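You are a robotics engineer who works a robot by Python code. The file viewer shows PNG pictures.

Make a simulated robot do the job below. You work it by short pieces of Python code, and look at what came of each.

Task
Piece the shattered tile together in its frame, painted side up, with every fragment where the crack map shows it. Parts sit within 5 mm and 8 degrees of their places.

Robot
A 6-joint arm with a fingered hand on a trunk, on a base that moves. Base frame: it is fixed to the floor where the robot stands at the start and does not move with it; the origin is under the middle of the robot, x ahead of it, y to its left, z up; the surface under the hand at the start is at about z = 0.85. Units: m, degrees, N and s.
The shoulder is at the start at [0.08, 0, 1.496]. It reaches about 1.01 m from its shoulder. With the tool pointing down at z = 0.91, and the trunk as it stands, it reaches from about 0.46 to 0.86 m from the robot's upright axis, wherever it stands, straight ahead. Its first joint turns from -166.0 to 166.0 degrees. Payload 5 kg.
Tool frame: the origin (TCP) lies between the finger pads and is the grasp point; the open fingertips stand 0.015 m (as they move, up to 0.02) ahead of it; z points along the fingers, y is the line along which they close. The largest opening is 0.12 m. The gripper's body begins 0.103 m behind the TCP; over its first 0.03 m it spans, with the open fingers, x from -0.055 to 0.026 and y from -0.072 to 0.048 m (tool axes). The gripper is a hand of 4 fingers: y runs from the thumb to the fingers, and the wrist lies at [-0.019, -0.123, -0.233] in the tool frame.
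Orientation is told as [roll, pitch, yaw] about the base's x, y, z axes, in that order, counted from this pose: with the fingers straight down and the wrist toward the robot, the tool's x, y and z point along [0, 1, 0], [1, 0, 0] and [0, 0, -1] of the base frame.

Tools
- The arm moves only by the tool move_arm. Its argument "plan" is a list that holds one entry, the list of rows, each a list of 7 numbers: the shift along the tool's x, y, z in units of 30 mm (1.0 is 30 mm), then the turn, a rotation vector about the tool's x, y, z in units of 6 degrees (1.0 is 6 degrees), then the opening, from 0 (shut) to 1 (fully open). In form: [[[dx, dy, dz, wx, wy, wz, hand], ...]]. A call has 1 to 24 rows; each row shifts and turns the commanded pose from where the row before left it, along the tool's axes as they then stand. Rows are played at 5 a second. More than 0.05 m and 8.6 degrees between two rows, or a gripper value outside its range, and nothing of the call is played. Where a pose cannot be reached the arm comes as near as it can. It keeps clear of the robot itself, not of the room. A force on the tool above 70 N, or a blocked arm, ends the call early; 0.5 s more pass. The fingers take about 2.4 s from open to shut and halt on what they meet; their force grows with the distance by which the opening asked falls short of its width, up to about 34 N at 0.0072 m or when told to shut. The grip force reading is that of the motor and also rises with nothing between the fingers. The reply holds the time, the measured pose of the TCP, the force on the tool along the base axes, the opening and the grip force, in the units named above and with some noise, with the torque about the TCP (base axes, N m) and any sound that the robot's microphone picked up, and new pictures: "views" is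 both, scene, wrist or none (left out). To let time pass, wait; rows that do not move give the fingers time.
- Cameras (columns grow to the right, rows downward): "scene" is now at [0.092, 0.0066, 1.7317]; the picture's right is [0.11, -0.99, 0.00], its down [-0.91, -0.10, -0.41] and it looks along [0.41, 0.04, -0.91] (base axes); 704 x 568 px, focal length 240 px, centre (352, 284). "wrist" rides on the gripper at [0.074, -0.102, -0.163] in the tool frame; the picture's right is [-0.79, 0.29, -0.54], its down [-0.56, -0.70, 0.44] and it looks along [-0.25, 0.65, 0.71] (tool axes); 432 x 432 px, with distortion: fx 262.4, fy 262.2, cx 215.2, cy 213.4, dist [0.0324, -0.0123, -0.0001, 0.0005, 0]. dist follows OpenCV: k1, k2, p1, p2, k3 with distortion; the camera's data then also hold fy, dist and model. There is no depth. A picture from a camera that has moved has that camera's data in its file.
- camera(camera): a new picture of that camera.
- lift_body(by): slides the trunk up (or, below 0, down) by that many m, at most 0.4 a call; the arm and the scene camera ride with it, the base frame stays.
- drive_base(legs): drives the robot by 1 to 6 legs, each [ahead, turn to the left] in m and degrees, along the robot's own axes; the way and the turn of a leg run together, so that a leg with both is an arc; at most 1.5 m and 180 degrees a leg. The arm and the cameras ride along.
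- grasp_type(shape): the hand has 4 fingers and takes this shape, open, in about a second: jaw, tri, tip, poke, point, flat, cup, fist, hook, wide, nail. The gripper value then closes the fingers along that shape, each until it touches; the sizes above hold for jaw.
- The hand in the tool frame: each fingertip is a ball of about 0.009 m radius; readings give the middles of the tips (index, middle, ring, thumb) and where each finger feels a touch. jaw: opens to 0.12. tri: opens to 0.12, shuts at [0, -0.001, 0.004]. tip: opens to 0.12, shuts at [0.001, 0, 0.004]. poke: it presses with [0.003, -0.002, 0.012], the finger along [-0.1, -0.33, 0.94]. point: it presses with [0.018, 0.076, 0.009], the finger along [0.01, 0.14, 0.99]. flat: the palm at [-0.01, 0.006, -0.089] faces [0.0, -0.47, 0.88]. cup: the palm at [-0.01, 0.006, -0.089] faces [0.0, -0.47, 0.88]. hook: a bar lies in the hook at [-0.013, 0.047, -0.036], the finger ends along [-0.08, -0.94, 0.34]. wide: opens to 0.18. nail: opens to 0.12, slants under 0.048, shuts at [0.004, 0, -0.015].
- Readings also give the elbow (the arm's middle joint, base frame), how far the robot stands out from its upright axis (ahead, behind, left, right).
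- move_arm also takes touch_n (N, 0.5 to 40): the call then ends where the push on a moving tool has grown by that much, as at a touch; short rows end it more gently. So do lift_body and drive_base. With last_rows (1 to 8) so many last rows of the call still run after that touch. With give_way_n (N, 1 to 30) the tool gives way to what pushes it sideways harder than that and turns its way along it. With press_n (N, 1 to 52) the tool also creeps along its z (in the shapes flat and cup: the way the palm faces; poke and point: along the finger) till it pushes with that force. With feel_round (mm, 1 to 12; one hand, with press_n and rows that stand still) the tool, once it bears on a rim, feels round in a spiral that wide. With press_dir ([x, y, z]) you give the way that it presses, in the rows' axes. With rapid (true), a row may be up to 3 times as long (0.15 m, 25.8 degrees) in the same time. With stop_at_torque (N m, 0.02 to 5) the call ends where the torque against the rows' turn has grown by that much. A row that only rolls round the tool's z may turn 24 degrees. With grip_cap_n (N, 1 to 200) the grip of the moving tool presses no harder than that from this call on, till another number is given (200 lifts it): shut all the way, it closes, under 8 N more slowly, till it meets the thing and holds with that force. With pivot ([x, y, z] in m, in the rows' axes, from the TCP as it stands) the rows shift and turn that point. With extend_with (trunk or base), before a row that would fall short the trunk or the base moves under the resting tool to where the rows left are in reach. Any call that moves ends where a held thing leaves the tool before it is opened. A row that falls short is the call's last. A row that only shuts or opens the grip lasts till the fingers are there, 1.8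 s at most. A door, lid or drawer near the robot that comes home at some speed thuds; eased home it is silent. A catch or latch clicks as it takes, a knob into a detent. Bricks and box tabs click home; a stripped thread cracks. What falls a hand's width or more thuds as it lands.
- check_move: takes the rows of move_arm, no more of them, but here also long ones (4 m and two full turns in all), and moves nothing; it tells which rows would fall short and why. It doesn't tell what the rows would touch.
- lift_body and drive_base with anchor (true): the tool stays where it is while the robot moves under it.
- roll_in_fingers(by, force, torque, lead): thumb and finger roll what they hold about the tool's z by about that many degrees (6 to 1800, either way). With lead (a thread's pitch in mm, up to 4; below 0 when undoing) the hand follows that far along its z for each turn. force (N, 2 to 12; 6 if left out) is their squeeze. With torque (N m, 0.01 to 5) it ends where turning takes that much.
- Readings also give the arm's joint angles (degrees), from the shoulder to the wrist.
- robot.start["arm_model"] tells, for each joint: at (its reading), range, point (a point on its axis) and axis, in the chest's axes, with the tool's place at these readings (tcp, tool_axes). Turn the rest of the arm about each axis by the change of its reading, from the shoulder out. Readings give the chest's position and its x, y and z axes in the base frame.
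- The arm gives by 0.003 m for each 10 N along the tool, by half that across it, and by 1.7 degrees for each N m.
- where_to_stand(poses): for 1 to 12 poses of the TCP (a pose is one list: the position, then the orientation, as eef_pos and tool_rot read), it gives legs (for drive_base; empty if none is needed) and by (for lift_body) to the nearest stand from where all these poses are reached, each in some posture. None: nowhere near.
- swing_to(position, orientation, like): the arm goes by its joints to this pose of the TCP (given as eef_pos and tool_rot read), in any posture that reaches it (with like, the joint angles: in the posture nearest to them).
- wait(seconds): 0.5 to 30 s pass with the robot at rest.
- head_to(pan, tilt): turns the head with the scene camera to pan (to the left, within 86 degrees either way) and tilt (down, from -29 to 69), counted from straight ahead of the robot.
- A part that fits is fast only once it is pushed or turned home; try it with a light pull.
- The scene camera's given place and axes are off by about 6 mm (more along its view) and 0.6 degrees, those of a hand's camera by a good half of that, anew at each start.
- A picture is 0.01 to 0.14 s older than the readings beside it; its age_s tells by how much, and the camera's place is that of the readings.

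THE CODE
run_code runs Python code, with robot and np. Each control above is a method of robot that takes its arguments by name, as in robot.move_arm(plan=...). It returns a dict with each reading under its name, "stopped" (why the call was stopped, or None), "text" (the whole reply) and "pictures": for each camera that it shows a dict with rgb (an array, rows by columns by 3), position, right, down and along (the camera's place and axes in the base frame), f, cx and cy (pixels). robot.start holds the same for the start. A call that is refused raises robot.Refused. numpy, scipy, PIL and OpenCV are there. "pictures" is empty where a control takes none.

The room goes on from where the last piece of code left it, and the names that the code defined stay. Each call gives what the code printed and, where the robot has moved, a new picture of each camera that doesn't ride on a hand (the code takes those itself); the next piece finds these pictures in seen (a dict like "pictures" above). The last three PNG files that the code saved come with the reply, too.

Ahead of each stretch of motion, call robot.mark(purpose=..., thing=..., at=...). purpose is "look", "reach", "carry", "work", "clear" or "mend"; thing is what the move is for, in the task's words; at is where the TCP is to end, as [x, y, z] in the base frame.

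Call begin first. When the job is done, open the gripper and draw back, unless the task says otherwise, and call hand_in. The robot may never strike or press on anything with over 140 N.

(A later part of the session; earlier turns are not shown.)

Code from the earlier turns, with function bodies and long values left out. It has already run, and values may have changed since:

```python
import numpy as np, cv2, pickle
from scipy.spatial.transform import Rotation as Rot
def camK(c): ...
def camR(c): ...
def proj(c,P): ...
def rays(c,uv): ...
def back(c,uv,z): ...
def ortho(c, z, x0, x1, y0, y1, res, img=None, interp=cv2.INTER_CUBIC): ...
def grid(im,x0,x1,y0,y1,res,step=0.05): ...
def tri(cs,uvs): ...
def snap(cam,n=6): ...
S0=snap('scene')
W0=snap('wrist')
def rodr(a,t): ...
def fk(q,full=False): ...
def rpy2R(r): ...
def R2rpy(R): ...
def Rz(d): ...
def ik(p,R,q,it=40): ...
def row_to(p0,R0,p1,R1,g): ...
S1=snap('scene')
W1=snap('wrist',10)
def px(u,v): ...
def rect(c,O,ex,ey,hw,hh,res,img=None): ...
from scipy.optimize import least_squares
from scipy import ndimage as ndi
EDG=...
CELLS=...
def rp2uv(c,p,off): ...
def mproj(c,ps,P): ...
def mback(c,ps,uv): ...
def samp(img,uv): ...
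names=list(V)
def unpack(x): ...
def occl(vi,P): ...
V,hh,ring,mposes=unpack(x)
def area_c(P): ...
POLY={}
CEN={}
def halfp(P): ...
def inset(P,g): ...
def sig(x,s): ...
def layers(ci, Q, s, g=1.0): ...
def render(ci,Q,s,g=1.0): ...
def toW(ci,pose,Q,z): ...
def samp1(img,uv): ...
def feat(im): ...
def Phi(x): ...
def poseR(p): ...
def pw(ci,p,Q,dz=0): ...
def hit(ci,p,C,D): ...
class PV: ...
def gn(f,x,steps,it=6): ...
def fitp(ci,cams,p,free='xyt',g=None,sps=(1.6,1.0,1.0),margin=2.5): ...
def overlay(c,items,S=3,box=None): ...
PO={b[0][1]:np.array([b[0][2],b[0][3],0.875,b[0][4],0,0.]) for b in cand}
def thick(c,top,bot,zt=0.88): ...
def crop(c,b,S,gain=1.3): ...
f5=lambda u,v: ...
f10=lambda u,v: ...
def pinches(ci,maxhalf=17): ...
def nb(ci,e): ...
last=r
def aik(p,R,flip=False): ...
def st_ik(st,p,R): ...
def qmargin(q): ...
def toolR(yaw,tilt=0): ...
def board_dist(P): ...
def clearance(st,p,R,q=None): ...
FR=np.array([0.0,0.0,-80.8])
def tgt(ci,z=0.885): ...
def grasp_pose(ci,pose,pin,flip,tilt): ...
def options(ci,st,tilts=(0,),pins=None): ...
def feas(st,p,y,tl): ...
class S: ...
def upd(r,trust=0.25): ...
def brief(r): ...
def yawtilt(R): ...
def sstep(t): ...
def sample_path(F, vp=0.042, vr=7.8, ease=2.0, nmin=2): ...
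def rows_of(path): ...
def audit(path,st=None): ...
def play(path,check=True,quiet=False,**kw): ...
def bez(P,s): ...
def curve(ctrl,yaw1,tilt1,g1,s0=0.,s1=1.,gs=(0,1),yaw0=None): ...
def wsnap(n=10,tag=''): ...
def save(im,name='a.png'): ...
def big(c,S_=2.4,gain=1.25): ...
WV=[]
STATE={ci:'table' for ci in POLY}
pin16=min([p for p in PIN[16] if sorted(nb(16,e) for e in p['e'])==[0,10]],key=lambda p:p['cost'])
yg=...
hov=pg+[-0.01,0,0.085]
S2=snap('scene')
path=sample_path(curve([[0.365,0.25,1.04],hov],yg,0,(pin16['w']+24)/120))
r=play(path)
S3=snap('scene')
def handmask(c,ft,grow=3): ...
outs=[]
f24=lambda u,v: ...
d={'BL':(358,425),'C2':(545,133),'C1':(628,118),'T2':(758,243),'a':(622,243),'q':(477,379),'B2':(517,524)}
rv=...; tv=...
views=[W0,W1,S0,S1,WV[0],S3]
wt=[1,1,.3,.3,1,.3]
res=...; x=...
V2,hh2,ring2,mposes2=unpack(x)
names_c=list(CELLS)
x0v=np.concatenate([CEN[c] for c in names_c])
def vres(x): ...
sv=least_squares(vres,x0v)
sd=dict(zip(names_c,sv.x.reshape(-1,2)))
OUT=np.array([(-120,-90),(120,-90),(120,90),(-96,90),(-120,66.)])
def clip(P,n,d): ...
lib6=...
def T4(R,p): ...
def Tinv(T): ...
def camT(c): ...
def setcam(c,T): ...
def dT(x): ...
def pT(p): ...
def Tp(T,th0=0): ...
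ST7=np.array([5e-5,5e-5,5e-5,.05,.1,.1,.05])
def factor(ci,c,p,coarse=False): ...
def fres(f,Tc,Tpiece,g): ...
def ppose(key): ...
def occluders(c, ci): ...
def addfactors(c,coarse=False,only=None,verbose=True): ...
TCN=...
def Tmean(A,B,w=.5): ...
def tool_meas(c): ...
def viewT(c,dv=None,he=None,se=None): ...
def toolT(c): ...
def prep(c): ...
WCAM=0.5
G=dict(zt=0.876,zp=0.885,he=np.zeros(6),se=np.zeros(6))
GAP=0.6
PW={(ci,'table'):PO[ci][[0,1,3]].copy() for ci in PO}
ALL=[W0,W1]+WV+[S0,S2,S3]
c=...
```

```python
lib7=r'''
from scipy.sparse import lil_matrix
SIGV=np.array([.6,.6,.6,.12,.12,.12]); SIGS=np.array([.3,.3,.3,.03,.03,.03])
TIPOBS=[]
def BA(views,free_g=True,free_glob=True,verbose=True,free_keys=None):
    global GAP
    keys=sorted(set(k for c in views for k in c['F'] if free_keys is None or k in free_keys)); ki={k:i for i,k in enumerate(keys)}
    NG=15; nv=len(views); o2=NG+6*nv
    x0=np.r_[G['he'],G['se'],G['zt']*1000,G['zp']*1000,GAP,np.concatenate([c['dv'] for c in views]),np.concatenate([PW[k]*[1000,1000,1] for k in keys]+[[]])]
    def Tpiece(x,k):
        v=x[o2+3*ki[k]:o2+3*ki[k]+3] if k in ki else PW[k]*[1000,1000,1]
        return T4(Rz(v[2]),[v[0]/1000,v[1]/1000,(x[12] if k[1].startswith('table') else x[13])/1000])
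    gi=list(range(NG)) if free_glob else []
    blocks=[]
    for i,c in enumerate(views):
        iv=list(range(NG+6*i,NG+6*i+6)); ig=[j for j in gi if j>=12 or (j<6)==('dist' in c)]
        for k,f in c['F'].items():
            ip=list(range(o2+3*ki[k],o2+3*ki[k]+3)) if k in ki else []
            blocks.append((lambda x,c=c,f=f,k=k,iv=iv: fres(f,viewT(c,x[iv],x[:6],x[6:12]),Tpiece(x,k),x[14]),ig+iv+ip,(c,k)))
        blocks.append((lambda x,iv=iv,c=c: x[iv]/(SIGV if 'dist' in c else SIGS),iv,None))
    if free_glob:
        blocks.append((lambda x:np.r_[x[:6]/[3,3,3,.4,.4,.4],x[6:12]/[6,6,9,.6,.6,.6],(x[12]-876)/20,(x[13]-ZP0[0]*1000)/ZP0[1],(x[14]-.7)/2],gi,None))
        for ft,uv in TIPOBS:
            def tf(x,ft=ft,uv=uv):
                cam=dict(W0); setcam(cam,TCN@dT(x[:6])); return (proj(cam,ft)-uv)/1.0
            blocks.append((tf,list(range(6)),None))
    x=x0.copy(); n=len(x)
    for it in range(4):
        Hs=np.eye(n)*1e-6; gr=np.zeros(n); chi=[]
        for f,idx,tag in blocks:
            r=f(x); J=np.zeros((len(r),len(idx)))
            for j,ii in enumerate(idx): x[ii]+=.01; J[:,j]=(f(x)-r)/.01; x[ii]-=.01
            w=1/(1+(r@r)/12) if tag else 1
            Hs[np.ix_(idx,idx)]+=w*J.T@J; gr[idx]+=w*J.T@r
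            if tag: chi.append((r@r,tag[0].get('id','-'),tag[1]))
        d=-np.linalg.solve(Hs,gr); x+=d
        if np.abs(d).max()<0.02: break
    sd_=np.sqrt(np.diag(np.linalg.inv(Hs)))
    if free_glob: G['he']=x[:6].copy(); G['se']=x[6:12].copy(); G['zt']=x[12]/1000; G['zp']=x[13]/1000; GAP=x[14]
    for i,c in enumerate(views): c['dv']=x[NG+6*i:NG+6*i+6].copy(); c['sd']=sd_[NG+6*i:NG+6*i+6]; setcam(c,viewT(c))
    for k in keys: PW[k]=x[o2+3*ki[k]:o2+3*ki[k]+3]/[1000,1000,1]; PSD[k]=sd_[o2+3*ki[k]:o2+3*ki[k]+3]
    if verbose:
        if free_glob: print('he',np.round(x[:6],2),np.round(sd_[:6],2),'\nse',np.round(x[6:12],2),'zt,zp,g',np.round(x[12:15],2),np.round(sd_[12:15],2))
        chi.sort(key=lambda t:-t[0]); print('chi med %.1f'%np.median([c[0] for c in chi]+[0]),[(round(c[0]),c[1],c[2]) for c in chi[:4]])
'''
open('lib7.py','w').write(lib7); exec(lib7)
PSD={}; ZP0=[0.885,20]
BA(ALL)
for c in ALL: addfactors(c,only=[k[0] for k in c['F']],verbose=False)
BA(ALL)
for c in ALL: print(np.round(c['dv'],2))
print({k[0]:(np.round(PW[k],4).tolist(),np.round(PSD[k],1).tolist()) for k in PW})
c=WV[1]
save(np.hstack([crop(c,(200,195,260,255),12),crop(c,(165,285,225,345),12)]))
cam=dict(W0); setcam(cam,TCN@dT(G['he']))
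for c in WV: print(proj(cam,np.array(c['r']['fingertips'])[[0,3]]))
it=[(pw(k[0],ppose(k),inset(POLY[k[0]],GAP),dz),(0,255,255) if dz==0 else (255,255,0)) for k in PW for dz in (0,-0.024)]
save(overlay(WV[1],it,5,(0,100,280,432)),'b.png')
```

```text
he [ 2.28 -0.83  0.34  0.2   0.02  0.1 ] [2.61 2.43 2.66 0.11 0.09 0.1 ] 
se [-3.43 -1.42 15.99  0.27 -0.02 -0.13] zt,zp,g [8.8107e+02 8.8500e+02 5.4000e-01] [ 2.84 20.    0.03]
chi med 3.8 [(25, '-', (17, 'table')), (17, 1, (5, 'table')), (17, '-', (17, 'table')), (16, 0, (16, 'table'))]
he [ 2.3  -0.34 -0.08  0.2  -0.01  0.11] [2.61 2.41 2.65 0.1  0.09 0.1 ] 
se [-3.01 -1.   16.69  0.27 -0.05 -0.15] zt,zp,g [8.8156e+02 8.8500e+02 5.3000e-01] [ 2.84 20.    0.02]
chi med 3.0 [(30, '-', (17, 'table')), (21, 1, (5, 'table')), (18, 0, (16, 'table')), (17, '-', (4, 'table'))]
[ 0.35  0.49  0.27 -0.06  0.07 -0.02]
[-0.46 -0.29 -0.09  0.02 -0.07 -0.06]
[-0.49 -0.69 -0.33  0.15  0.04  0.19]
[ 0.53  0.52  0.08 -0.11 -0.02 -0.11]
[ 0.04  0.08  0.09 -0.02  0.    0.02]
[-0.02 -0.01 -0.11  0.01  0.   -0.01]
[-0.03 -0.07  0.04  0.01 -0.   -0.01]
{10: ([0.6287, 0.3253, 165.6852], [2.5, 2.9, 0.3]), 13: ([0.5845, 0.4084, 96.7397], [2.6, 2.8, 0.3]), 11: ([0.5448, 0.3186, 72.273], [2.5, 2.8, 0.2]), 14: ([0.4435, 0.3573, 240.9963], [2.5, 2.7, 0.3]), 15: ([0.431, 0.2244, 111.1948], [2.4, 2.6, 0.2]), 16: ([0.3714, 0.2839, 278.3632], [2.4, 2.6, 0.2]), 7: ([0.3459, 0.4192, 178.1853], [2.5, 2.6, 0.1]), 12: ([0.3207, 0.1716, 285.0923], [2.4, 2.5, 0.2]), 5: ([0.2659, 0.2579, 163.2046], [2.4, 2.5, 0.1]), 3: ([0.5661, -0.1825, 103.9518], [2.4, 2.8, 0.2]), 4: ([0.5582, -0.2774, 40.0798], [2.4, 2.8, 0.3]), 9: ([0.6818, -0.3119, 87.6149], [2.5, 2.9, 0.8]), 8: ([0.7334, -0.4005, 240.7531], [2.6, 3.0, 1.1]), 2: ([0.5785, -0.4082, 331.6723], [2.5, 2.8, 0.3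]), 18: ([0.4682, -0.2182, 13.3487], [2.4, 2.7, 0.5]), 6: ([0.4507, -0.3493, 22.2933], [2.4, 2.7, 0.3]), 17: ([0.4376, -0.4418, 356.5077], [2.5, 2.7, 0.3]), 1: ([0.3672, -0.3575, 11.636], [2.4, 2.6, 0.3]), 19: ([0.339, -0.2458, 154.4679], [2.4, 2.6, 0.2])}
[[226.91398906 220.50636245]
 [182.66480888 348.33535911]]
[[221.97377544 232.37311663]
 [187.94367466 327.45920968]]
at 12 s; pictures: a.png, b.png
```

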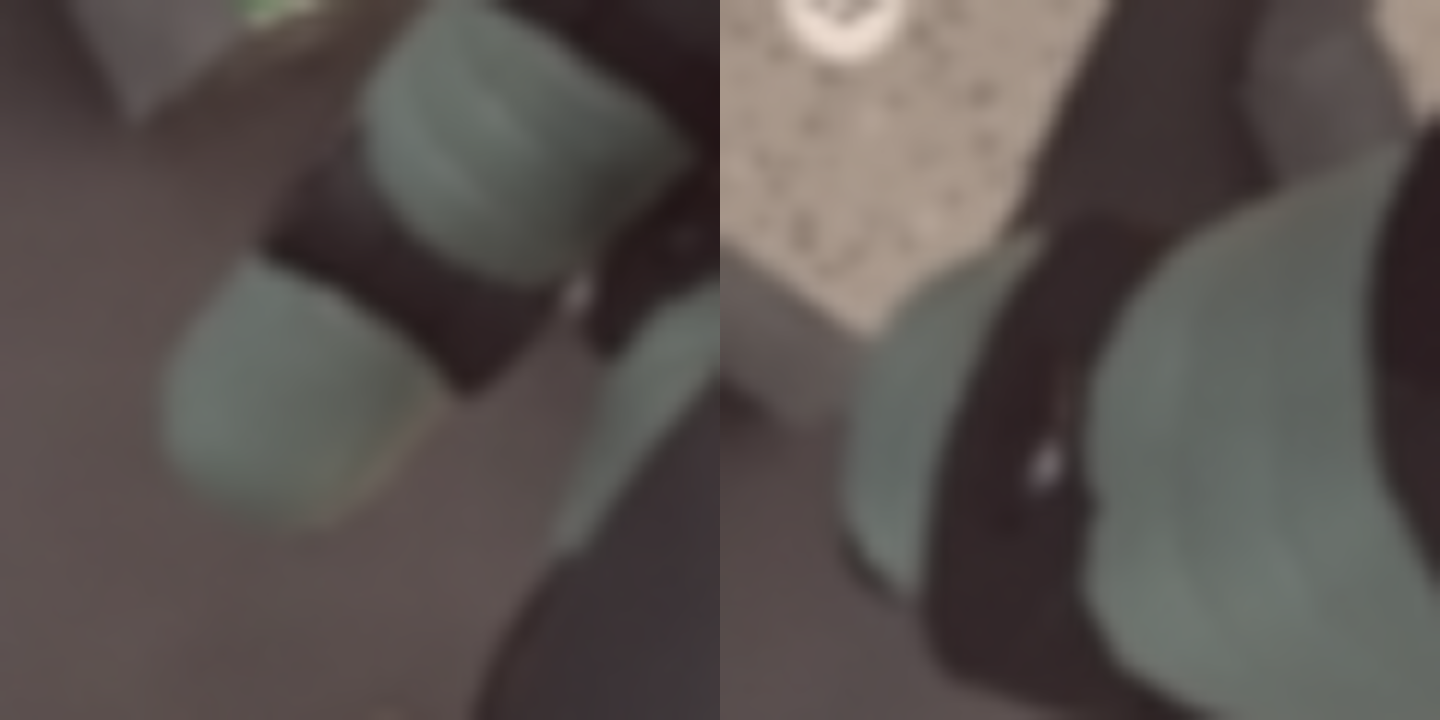

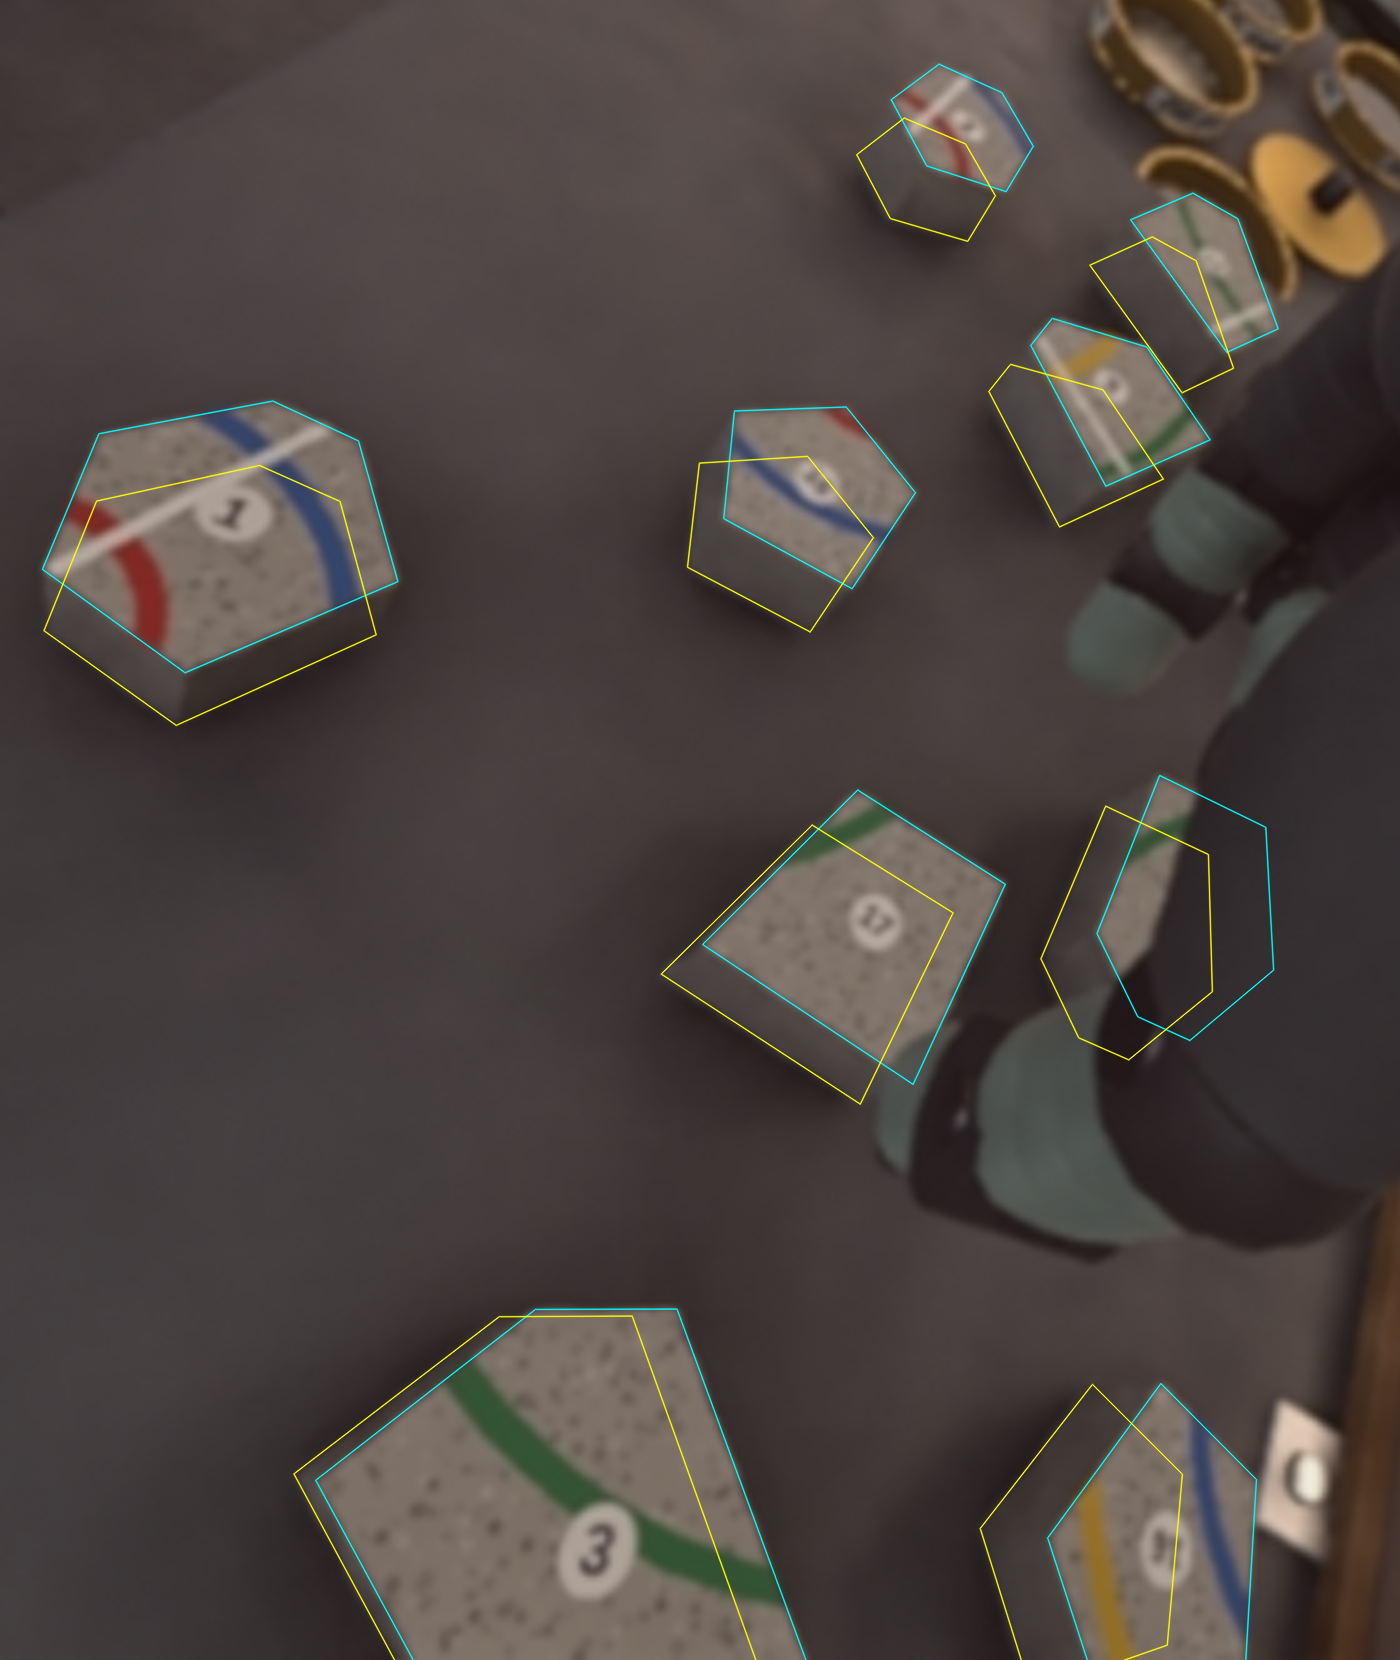

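```python
def tipfit(c,guess):
    img=c['f32']; gr=(img[...,1]-img[...,0]); cen=np.array(guess,float); rad=10.4
    for it in range(3):
        th=np.radians(np.arange(50,205,5)); D=np.c_[np.cos(th),np.sin(th)]; ts=np.arange(6,15,.1)
        uv=cen+ts[None,:,None]*D[:,None]; g=ndi.map_coordinates(gr,[uv[...,1],uv[...,0]],order=3)
        lv=(g[:,:10].mean(1)+g[:,-10:].mean(1))/2; k=(g>lv[:,None]).sum(1); P=cen+ts[np.clip(k,0,len(ts)-1)][:,None]*D
        s=least_squares(lambda x:np.r_[np.linalg.norm(P-x[:2],axis=1)-x[2],2*(x[2]-10.2)],np.r_[cen,rad],loss='soft_l1',f_scale=.3); cen=s.x[:2]; rad=s.x[2]
    return cen,rad,np.std(s.fun)
for c,gs in ((WV[0],(228,215.5)),(WV[1],(223.3,228.1))):
    t=tipfit(c,gs); print(t); TIPOBS.append((np.array(c['r']['fingertips'][0]),t[0]))
BA(ALL)
def fortho(c,z,res=0.25,hw=150,hh=120,fr=None):
    fr=FR if fr is None else fr
    X,Y=np.meshgrid(np.arange(-hw,hw,res),np.arange(hh,-hh,-res)); Q=np.stack([X,Y],-1)/1000@Rz(fr[2])[:2,:2].T+fr[:2]
    uv=np.nan_to_num(proj(c,np.concatenate([Q,np.full(X.shape+(1,),z)],-1)),nan=-100).astype(np.float32)
    return np.clip(cv2.remap(c['f32'],uv[...,0],uv[...,1],cv2.INTER_CUBIC)*1.2,0,255).astype(np.uint8)
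print(tri([W0,W1],[f10(880,540),f5(792,425)]),tri([W0,W1],[f10(1018,437),f5(833,405)]),tri([W0,W1],[f10(1085,362),f5(846,408)]))
save(crop(WV[0],(50,230,300,432),6,1.1),'a.png'); save(crop(WV[1],(255,305,432,432),8,1.1),'b.png')
```

```text
(array([227.34351402, 213.38073419]), np.float64(8.40891259441781), np.float64(0.6348336784142631))
(array([222.67858877, 228.31383967]), np.float64(9.731549441124832), np.float64(0.20727352747663366))
he [1.78 4.26 1.16 0.16 0.01 0.14] [0.68 0.73 2.6  0.1  0.08 0.09] 
se [-1.01  2.62 18.77  0.26 -0.02 -0.1 ] zt,zp,g [8.7845e+02 8.8500e+02 5.4000e-01] [ 2.   20.    0.02]
chi med 3.0 [(30, '-', (17, 'table')), (22, 1, (5, 'table')), (18, 0, (16, 'table')), (17, '-', (4, 'table'))]
(array([ 0.48703744, -0.12657952,  0.87419669]), [0.00033025484854714844, 0.0003302548485472565]) (array([ 0.50035345, -0.13570153,  0.874794  ]), [0.0003879199299479136, 0.00038791992994791964]) (array([ 0.5105701 , -0.14370951,  0.85794054]), [0.001014598132891655, 0.0010145981328916957])
at 12 s; pictures: a.png, b.png
```

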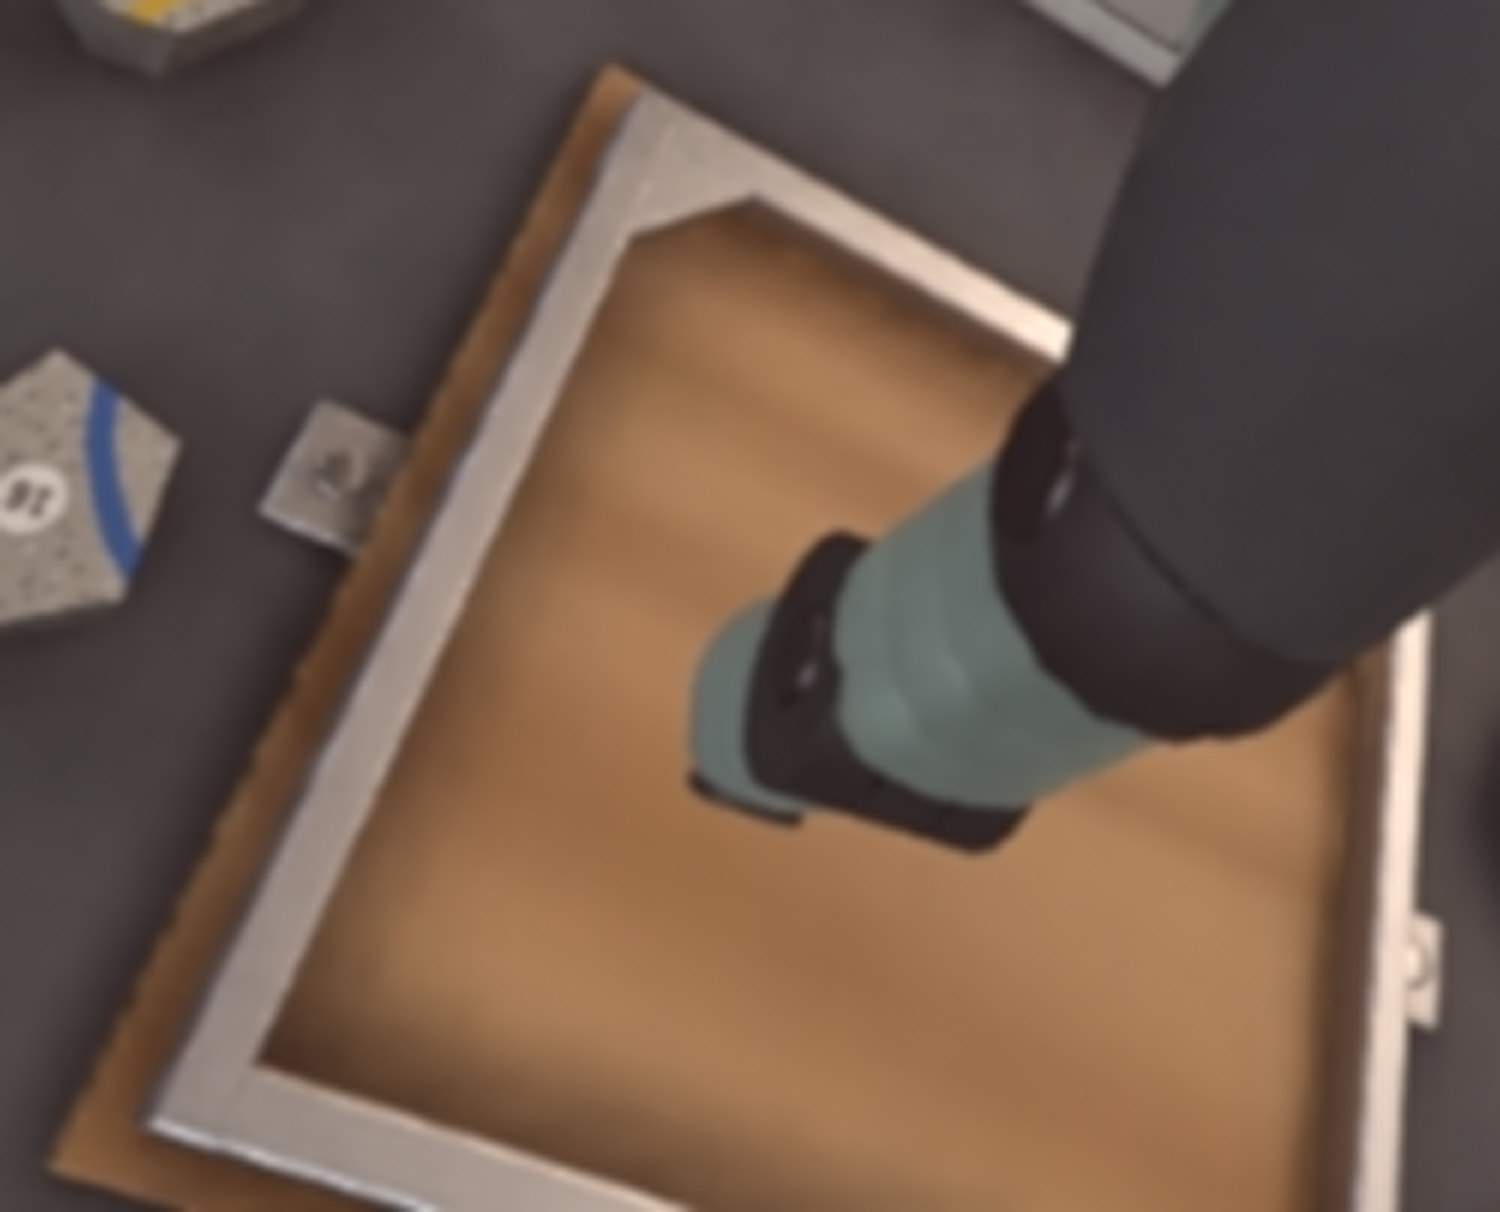

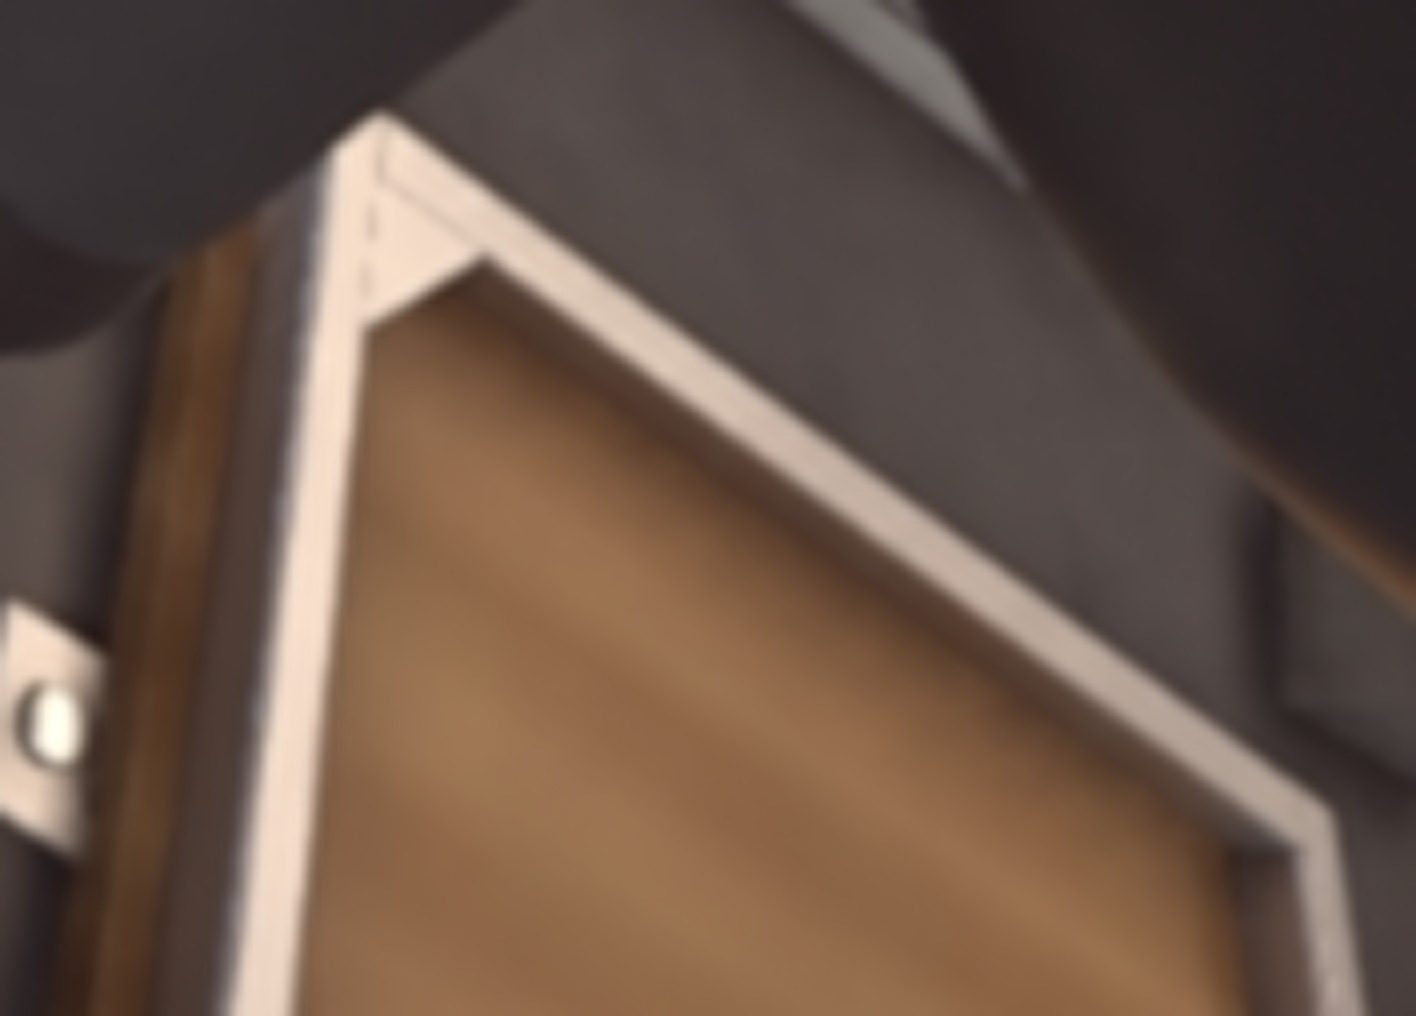

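```python
TIPOBS[:]=TIPOBS[1:]
src7=open('lib7.py').read()
src7=src7.replace("NG=15;","NG=23;").replace("G['zp']*1000,GAP,np","G['zp']*1000,GAP,G['fr'],np").replace("G['zp']=x[13]/1000; GAP=x[14]","G['zp']=x[13]/1000; GAP=x[14]; G['fr']=x[15:23].copy(); FR[:]=x[15:18]/[1000,1000,1]")
src7=src7.replace("ig=[j for j in gi if j>=12 or (j<6)==('dist' in c)]","ig=[j for j in gi if j<15 and (j>=12 or (j<6)==('dist' in c))]")
src7=src7.replace("        blocks.append((lambda x,iv=iv,c=c: x[iv]","""        for e,D in c.get('E',{}).items():
            blocks.append((lambda x,c=c,e=e,D=D,iv=iv: eres(e,D,viewT(c,x[iv],x[:6],x[6:12]),x[15:23]),[j for j in gi if j<6 or j>=15]+iv,(c,('edge',e))))
        blocks.append((lambda x,iv=iv,c=c: x[iv]""")
src7=src7.replace("np.round(sd_[12:15],2))","np.round(sd_[12:15],2),'\\nfr',np.round(x[15:23],2).tolist(),np.round(sd_[15:23],2))")
src7+=r'''
TH=0.024
def fedges(fr):
    x,y,th,z,a,b,w,ch=fr
    E=[((-a,-b),(a,-b)),((a,-b),(a,b)),((a,b),(-a+ch,b)),((-a+ch,b),(-a,b-ch)),((-a,b-ch),(-a,-b)),((a+w,-b-w),(-a-w,-b-w)),((a+w,b+w),(a+w,-b-w)),((-a-w,b+w),(a+w,b+w)),((-a-w,-b-w),(-a-w,b+w))]
    E=np.array(E)@Rz(th)[:2,:2].T+[x,y]
    return np.concatenate([E,np.full((9,2,1),z)],-1)/1000
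def eres(e,D,Tc,fr):
    A,B=fedges(fr)[e]; n=np.cross(A-Tc[:3,3],B-Tc[:3,3]); n/=np.linalg.norm(n)
    return (D@Tc[:3,:3].T)@n*262/(0.3 if e<5 else 0.5)
def prism(c,ci,p,g=None):
    P=inset(POLY[ci],GAP if g is None else g); uv=proj(c,np.r_[pw(ci,p,P),pw(ci,p,P,-TH)])
    if not np.isfinite(uv).all() or np.abs(uv).max()>3000: return None
    return cv2.convexHull(np.round(uv*16).astype(np.int32))
def solidmask(c,held_only=False,grow=2):
    m=np.zeros((432,432),np.uint8)
    for ci,s in c['state'].items():
        if s=='held': p=Tp(toolT(c)@c['held'])
        elif held_only or (ci,s) not in PW: continue
        else: p=ppose((ci,s))
        h=prism(c,ci,p)
        if h is not None: cv2.fillConvexPoly(m,h,1,shift=4)
    return cv2.dilate(m,np.ones((2*grow+1,)*2,np.uint8))>0
def addedges(c,w=3.):
    c['E']={}; c['Ept']=[]; mk=c['mask']|solidmask(c); img=c['f32'][...,2]
    for e,(A,B) in enumerate(fedges(G['fr'])):
        l=np.linalg.norm(B-A); t=(B-A)/l; nn=np.array([t[1],-t[0],0]); P=A+np.arange(.005,l-.005,.002)[:,None]*t
        uv=proj(c,P); tt=proj(c,P+.001*t)-uv; tt/=np.linalg.norm(tt,axis=1,keepdims=True); N=np.c_[tt[:,1],-tt[:,0]]
        wd=((proj(c,P+.01*nn)-uv)*N).sum(1); N*=np.sign(wd)[:,None]; ts=np.arange(-w-1,w+1.01,.25)
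        U=uv[:,None]+ts[None,:,None]*N[:,None]; ok=np.isfinite(U).all((1,2))&(np.abs(wd)>4.5); U=np.nan_to_num(U); u=np.clip(np.round(U).astype(int),0,431)
        ok&=(U.min((1,2))>2)&(U.max((1,2))<429)&~mk[u[...,1],u[...,0]].any(1)
        if ok.sum()<6: continue
        U=U[ok]; g=ndi.map_coordinates(img,[U[...,1],U[...,0]],order=3); dg=np.gradient(g,.25,axis=1); pts=[]
        for i in range(len(U)):
            k=dg[i,3:-3].argmax()+3
            if dg[i,k]<8 or k in (3,len(ts)-4): continue
            a_,b_,c_=dg[i,k-2],dg[i,k],dg[i,k+2]; t0=ts[k]+.5*np.clip(.5*(a_-c_)/(a_-2*b_+c_-1e-9),-1,1)
            pts.append(uv[ok][i]+t0*N[ok][i])
        if len(pts)<6: continue
        pts=np.array(pts); n=cv2.undistortPoints(pts.reshape(-1,1,2),camK(c),c['dist']).reshape(-1,2)
        vx,vy,x0,y0=cv2.fitLine((n*262).astype(np.float32),cv2.DIST_HUBER,0.3,.01,.01).ravel(); v=np.array([vx,vy]); o=np.array([x0,y0])
        dd=(n*262-o)@[vy,-vx]; good=np.abs(dd)<.5
        if good.sum()<6 or good.mean()<.6: continue
        s=(n[good]*262-o)@v; ends=(o+np.percentile(s,[12,88])[:,None]*v)/262; D=np.c_[ends,[1,1]]
        c['E'][e]=D/np.linalg.norm(D,axis=1,keepdims=True); c['Ept'].append(pts[good])
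'''
open('lib7.py','w').write(src7); tips=list(TIPOBS); exec(src7); TIPOBS=tips
c_=np.array([0.487,-0.1266]); FR[:2]=c_-Rz(FR[2])[:2,:2]@[0.121,0.091]
G['fr']=np.array([FR[0]*1000,FR[1]*1000,FR[2],873,121,91,11,24.])
for w in (4,3,2.5):
    for c in ALL[:4]: addedges(c,w)
    BA(ALL)
print([list(c['E']) for c in ALL[:4]])
outs=[]
for c,b in ((WV[0],(50,230,300,432)),(W1,(0,180,200,432))):
    outs.append(overlay(c,[(e,(0,255,255)) for e in fedges(G['fr'])],5,b))
save(outs[0],'a.png'); save(outs[1],'b.png')
f8=lambda u,v:np.array([255+(u+.5)/8-.5,305+(v+.5)/8-.5])
print('rim height',thick(WV[1],f8(1298,848),f8(1228,848),G['fr'][3]/1000))
```

```text
he [1.64 2.79 0.44 0.18 0.02 0.11] [0.87 0.91 2.63 0.1  0.08 0.09] 
se [-2.1   1.73 17.78  0.27 -0.02 -0.13] zt,zp,g [8.7967e+02 8.8500e+02 5.4000e-01] [ 2.1  20.    0.02] 
fr [379.84, -21.28, -80.78, 874.33, 120.12, 90.47, 11.35, 23.99] [1.81 1.1  0.12 2.14 0.22 0.19 0.23 0.47]
chi med 1.9 [(30, '-', (17, 'table')), (21, 1, (5, 'table')), (18, 0, (16, 'table')), (16, '-', (4, 'table'))]
he [1.64 2.79 0.44 0.18 0.02 0.11] [0.87 0.91 2.63 0.1  0.08 0.09] 
se [-2.11  1.74 17.78  0.27 -0.02 -0.13] zt,zp,g [8.7967e+02 8.8500e+02 5.4000e-01] [ 2.1  20.    0.02] 
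fr [379.85, -21.29, -80.78, 874.32, 120.14, 90.48, 11.33, 24.02] [1.8  1.1  0.12 2.14 0.22 0.19 0.21 0.46]
chi med 1.9 [(30, '-', (17, 'table')), (21, 1, (5, 'table')), (18, 0, (16, 'table')), (16, '-', (4, 'table'))]
he [1.64 2.79 0.43 0.18 0.02 0.11] [0.87 0.91 2.63 0.1  0.08 0.09] 
se [-2.11  1.75 17.78  0.27 -0.02 -0.13] zt,zp,g [8.7967e+02 8.8500e+02 5.4000e-01] [ 2.1  20.    0.02] 
fr [379.84, -21.29, -80.78, 874.29, 120.12, 90.48, 11.33, 24.01] [1.8  1.1  0.12 2.14 0.22 0.19 0.21 0.46]
chi med 1.9 [(30, '-', (17, 'table')), (21, 1, (5, 'table')), (18, 0, (16, 'table')), (16, '-', (4, 'table'))]
[[1, 2, 6, 7], [0, 1, 2, 5, 6, 7], [0, 1, 2, 3, 4, 5, 6, 7, 8], [2, 3, 4, 7, 8]]
rim height (np.float64(0.012), np.float64(0.691462930462477))
at 12 s; pictures: a.png, b.png
```

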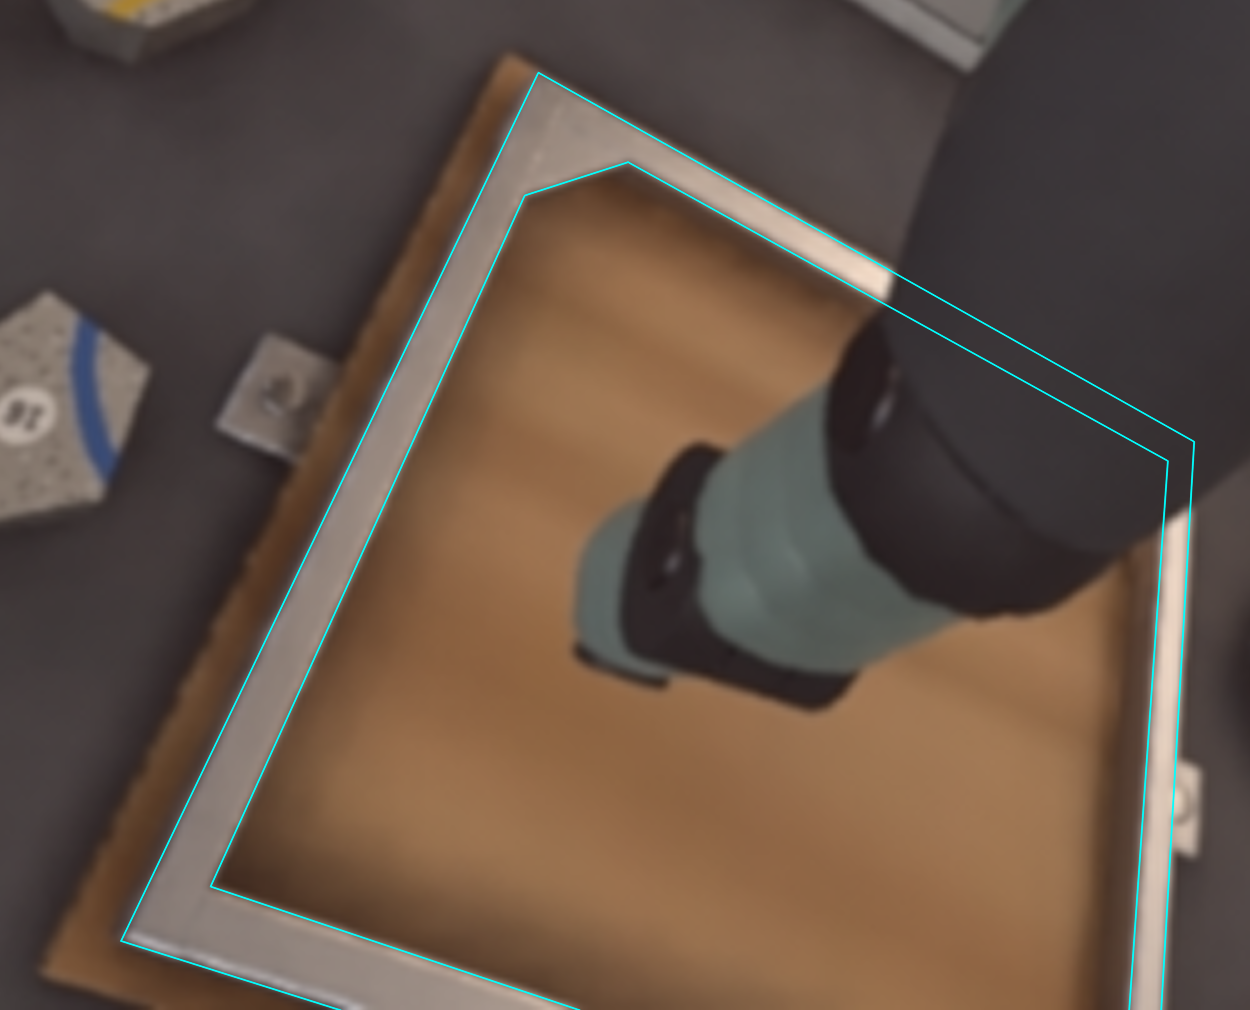

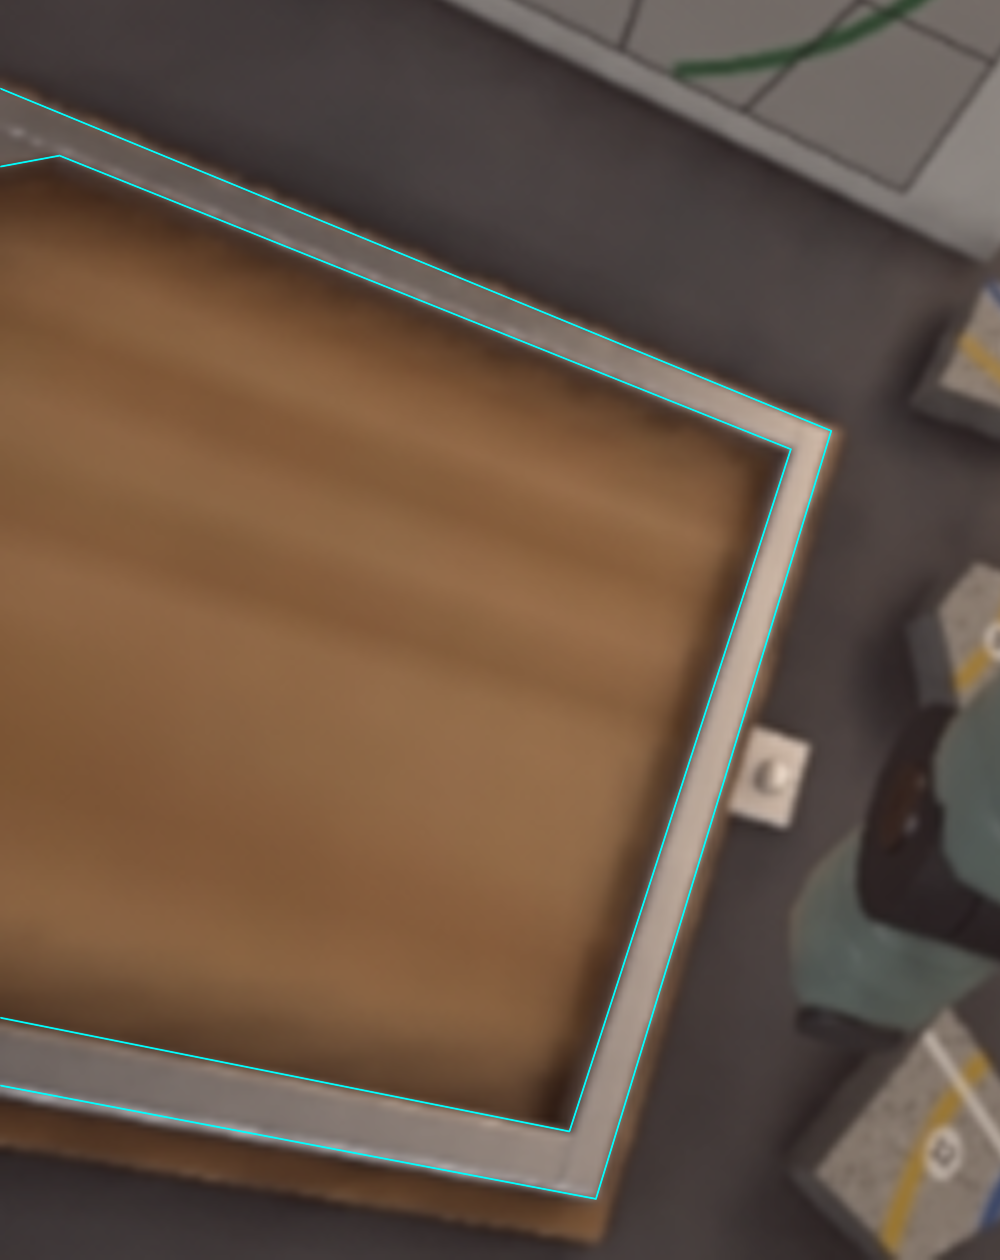

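```python
G['zp']=0.8860; ZP0=[0.886,3]
lib8=r'''
TIPC=np.array([0,-0.0005,0.005])
def rebase(c):
    T=toolT(c); d=T[:3,3]-S.p; dr=np.degrees(Rot.from_matrix(T[:3,:3]@S.R.T).as_rotvec()); S.p=T[:3,3].copy(); S.R=T[:3,:3].copy()
    return np.round(d*1000,1),np.round(dr,2)
def look(tag,held=None,coarse=False,n=10,verbose=True,newkeys=()):
    c=wsnap(n,tag)
    if held is not None: c['held']=held.copy()
    prep(c); c['hand']=c['mask'].copy()
    if held is not None: c['mask']=c['mask']|solidmask(c,True)
    addfactors(c,coarse,verbose=False); addedges(c,3.5); BA([c],free_glob=False,free_keys=list(newkeys),verbose=False)
    addfactors(c,False,verbose=verbose); addedges(c,2.5); BA([c],free_glob=False,free_keys=list(newkeys),verbose=verbose)
    ALL.append(c)
    if verbose: print('view',c['id'],'dv',np.round(c['dv'],2),'sd',np.round(c['sd'],2),'edges',list(c['E']))
    return c
def grasp_target(ci,pose,pin,flip,tilt,depth):
    p,y=grasp_pose(ci,pose,pin,flip,tilt); R=toolR(y,tilt)
    return p-[0,0,depth]-R@TIPC,y
def show(c,name='a.png',held=None,S_=3,box=None,extra=()):
    it=[(pw(ci,ppose((ci,s)),inset(POLY[ci],GAP)),(0,255,255)) for ci,s in c['state'].items() if (ci,s) in PW and s!='held']
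    it+=[(e,(0,255,0)) for e in fedges(G['fr'])[:5]]+list(extra)
    if held is not None:
        ci=[k for k,s in c['state'].items() if s=='held'][0]; p=Tp(toolT(c)@held)
        it+=[(pw(ci,p,inset(POLY[ci],GAP)),(255,0,255)),(pw(ci,p,inset(POLY[ci],GAP),-TH),(255,255,0))]
    c2=dict(c); c2['rgb']=np.clip(c['f32']*1.25,0,255).astype(np.uint8)
    save(overlay(c2,it,S_,box),name)
'''
open('lib8.py','w').write(lib8); exec(lib8)
print(rebase(WV[1]))
ci=16; flip=0 if abs(grasp_pose(16,ppose((16,'table')),pin16,0,0)[1])<90 else 1
pg,yg=grasp_target(16,ppose((16,'table')),pin16,flip,0,0.005); print(pg,yg)
robot.mark(purpose='reach',thing='fragment 16 (near right corner of the tile)',at=pg.tolist())
path=sample_path(curve([pg+[0,0,0.05],pg+[0,0,0.03],pg],yg,0,(pin16['w']+14)/120,s1=0.6,gs=(0.3,1)),vp=0.022)
print(audit(path)); r=play(path)
c=look('at16'); show(c)
print(r['fingertips'],S.dev,S.drot)
```

```text
(array([-0.9, -0.1,  0.3]), array([-0.08,  0.01, -0.08]))
[0.37093204 0.28236582 0.87966933] 9.98148709556449
{'n': 6, 'margin': 21.9, 'board': 0.109, 'elbow': 0.131, 'dq': 3}
{'t': 13.9, 'eef_pos': [0.3747, 0.2831, 0.891], 'tool_rot': [0.3, -1.9, 10.3], 'contact_force': [-2.5, -0.9, 18.3], 'moment': [0.19, -0.63, -0.04], 'finger_gap': 0.0575, 'finger_force': 0.1, 'joint angles': [-33.9, 7.2, 0.0, 93.0, -16.0, -64.7, 25.9]} 
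    touch: [[0.0032, 0.0382, 0.0145], -, -, -]
    joints allow a turn about the tool's z of: [120.0, -140.0]
  7: d(-0.0,0.0,0.1) e5 f1.0  10: d(-0.2,0.1,-0.2) e6 f1.8  11: d(-0.1,-0.0,0.1) e5 f1.4  13: d(0.3,-0.0,-0.1) e5 f1.7  14: d(0.1,-0.1,0.2) e5 f1.4  16:BAD d(-4.8,4.7,-11.3) e9 f1.0
chi med 1.7 [(16, 2, (13, 'table')), (16, 2, (14, 'table')), (15, 2, (7, 'table')), (4, 2, (10, 'table'))]
view 2 dv [ 0.13 -0.18 -0.33  0.03 -0.08 -0.1 ] sd [0.06 0.06 0.1  0.03 0.04 0.02] edges [2, 3, 4, 7, 8]
[[0.0004, 0.0362, 0.0032], [-0.0127, -0.0043, -0.056], [-0.0333, -0.008, -0.066], [0.0009, -0.0407, 0.0036]] [0.00376796 0.00073418 0.01133067] [ 0.62981334 -1.81750158  0.32345718]
at 14 s; pictures: scene, a.png
```

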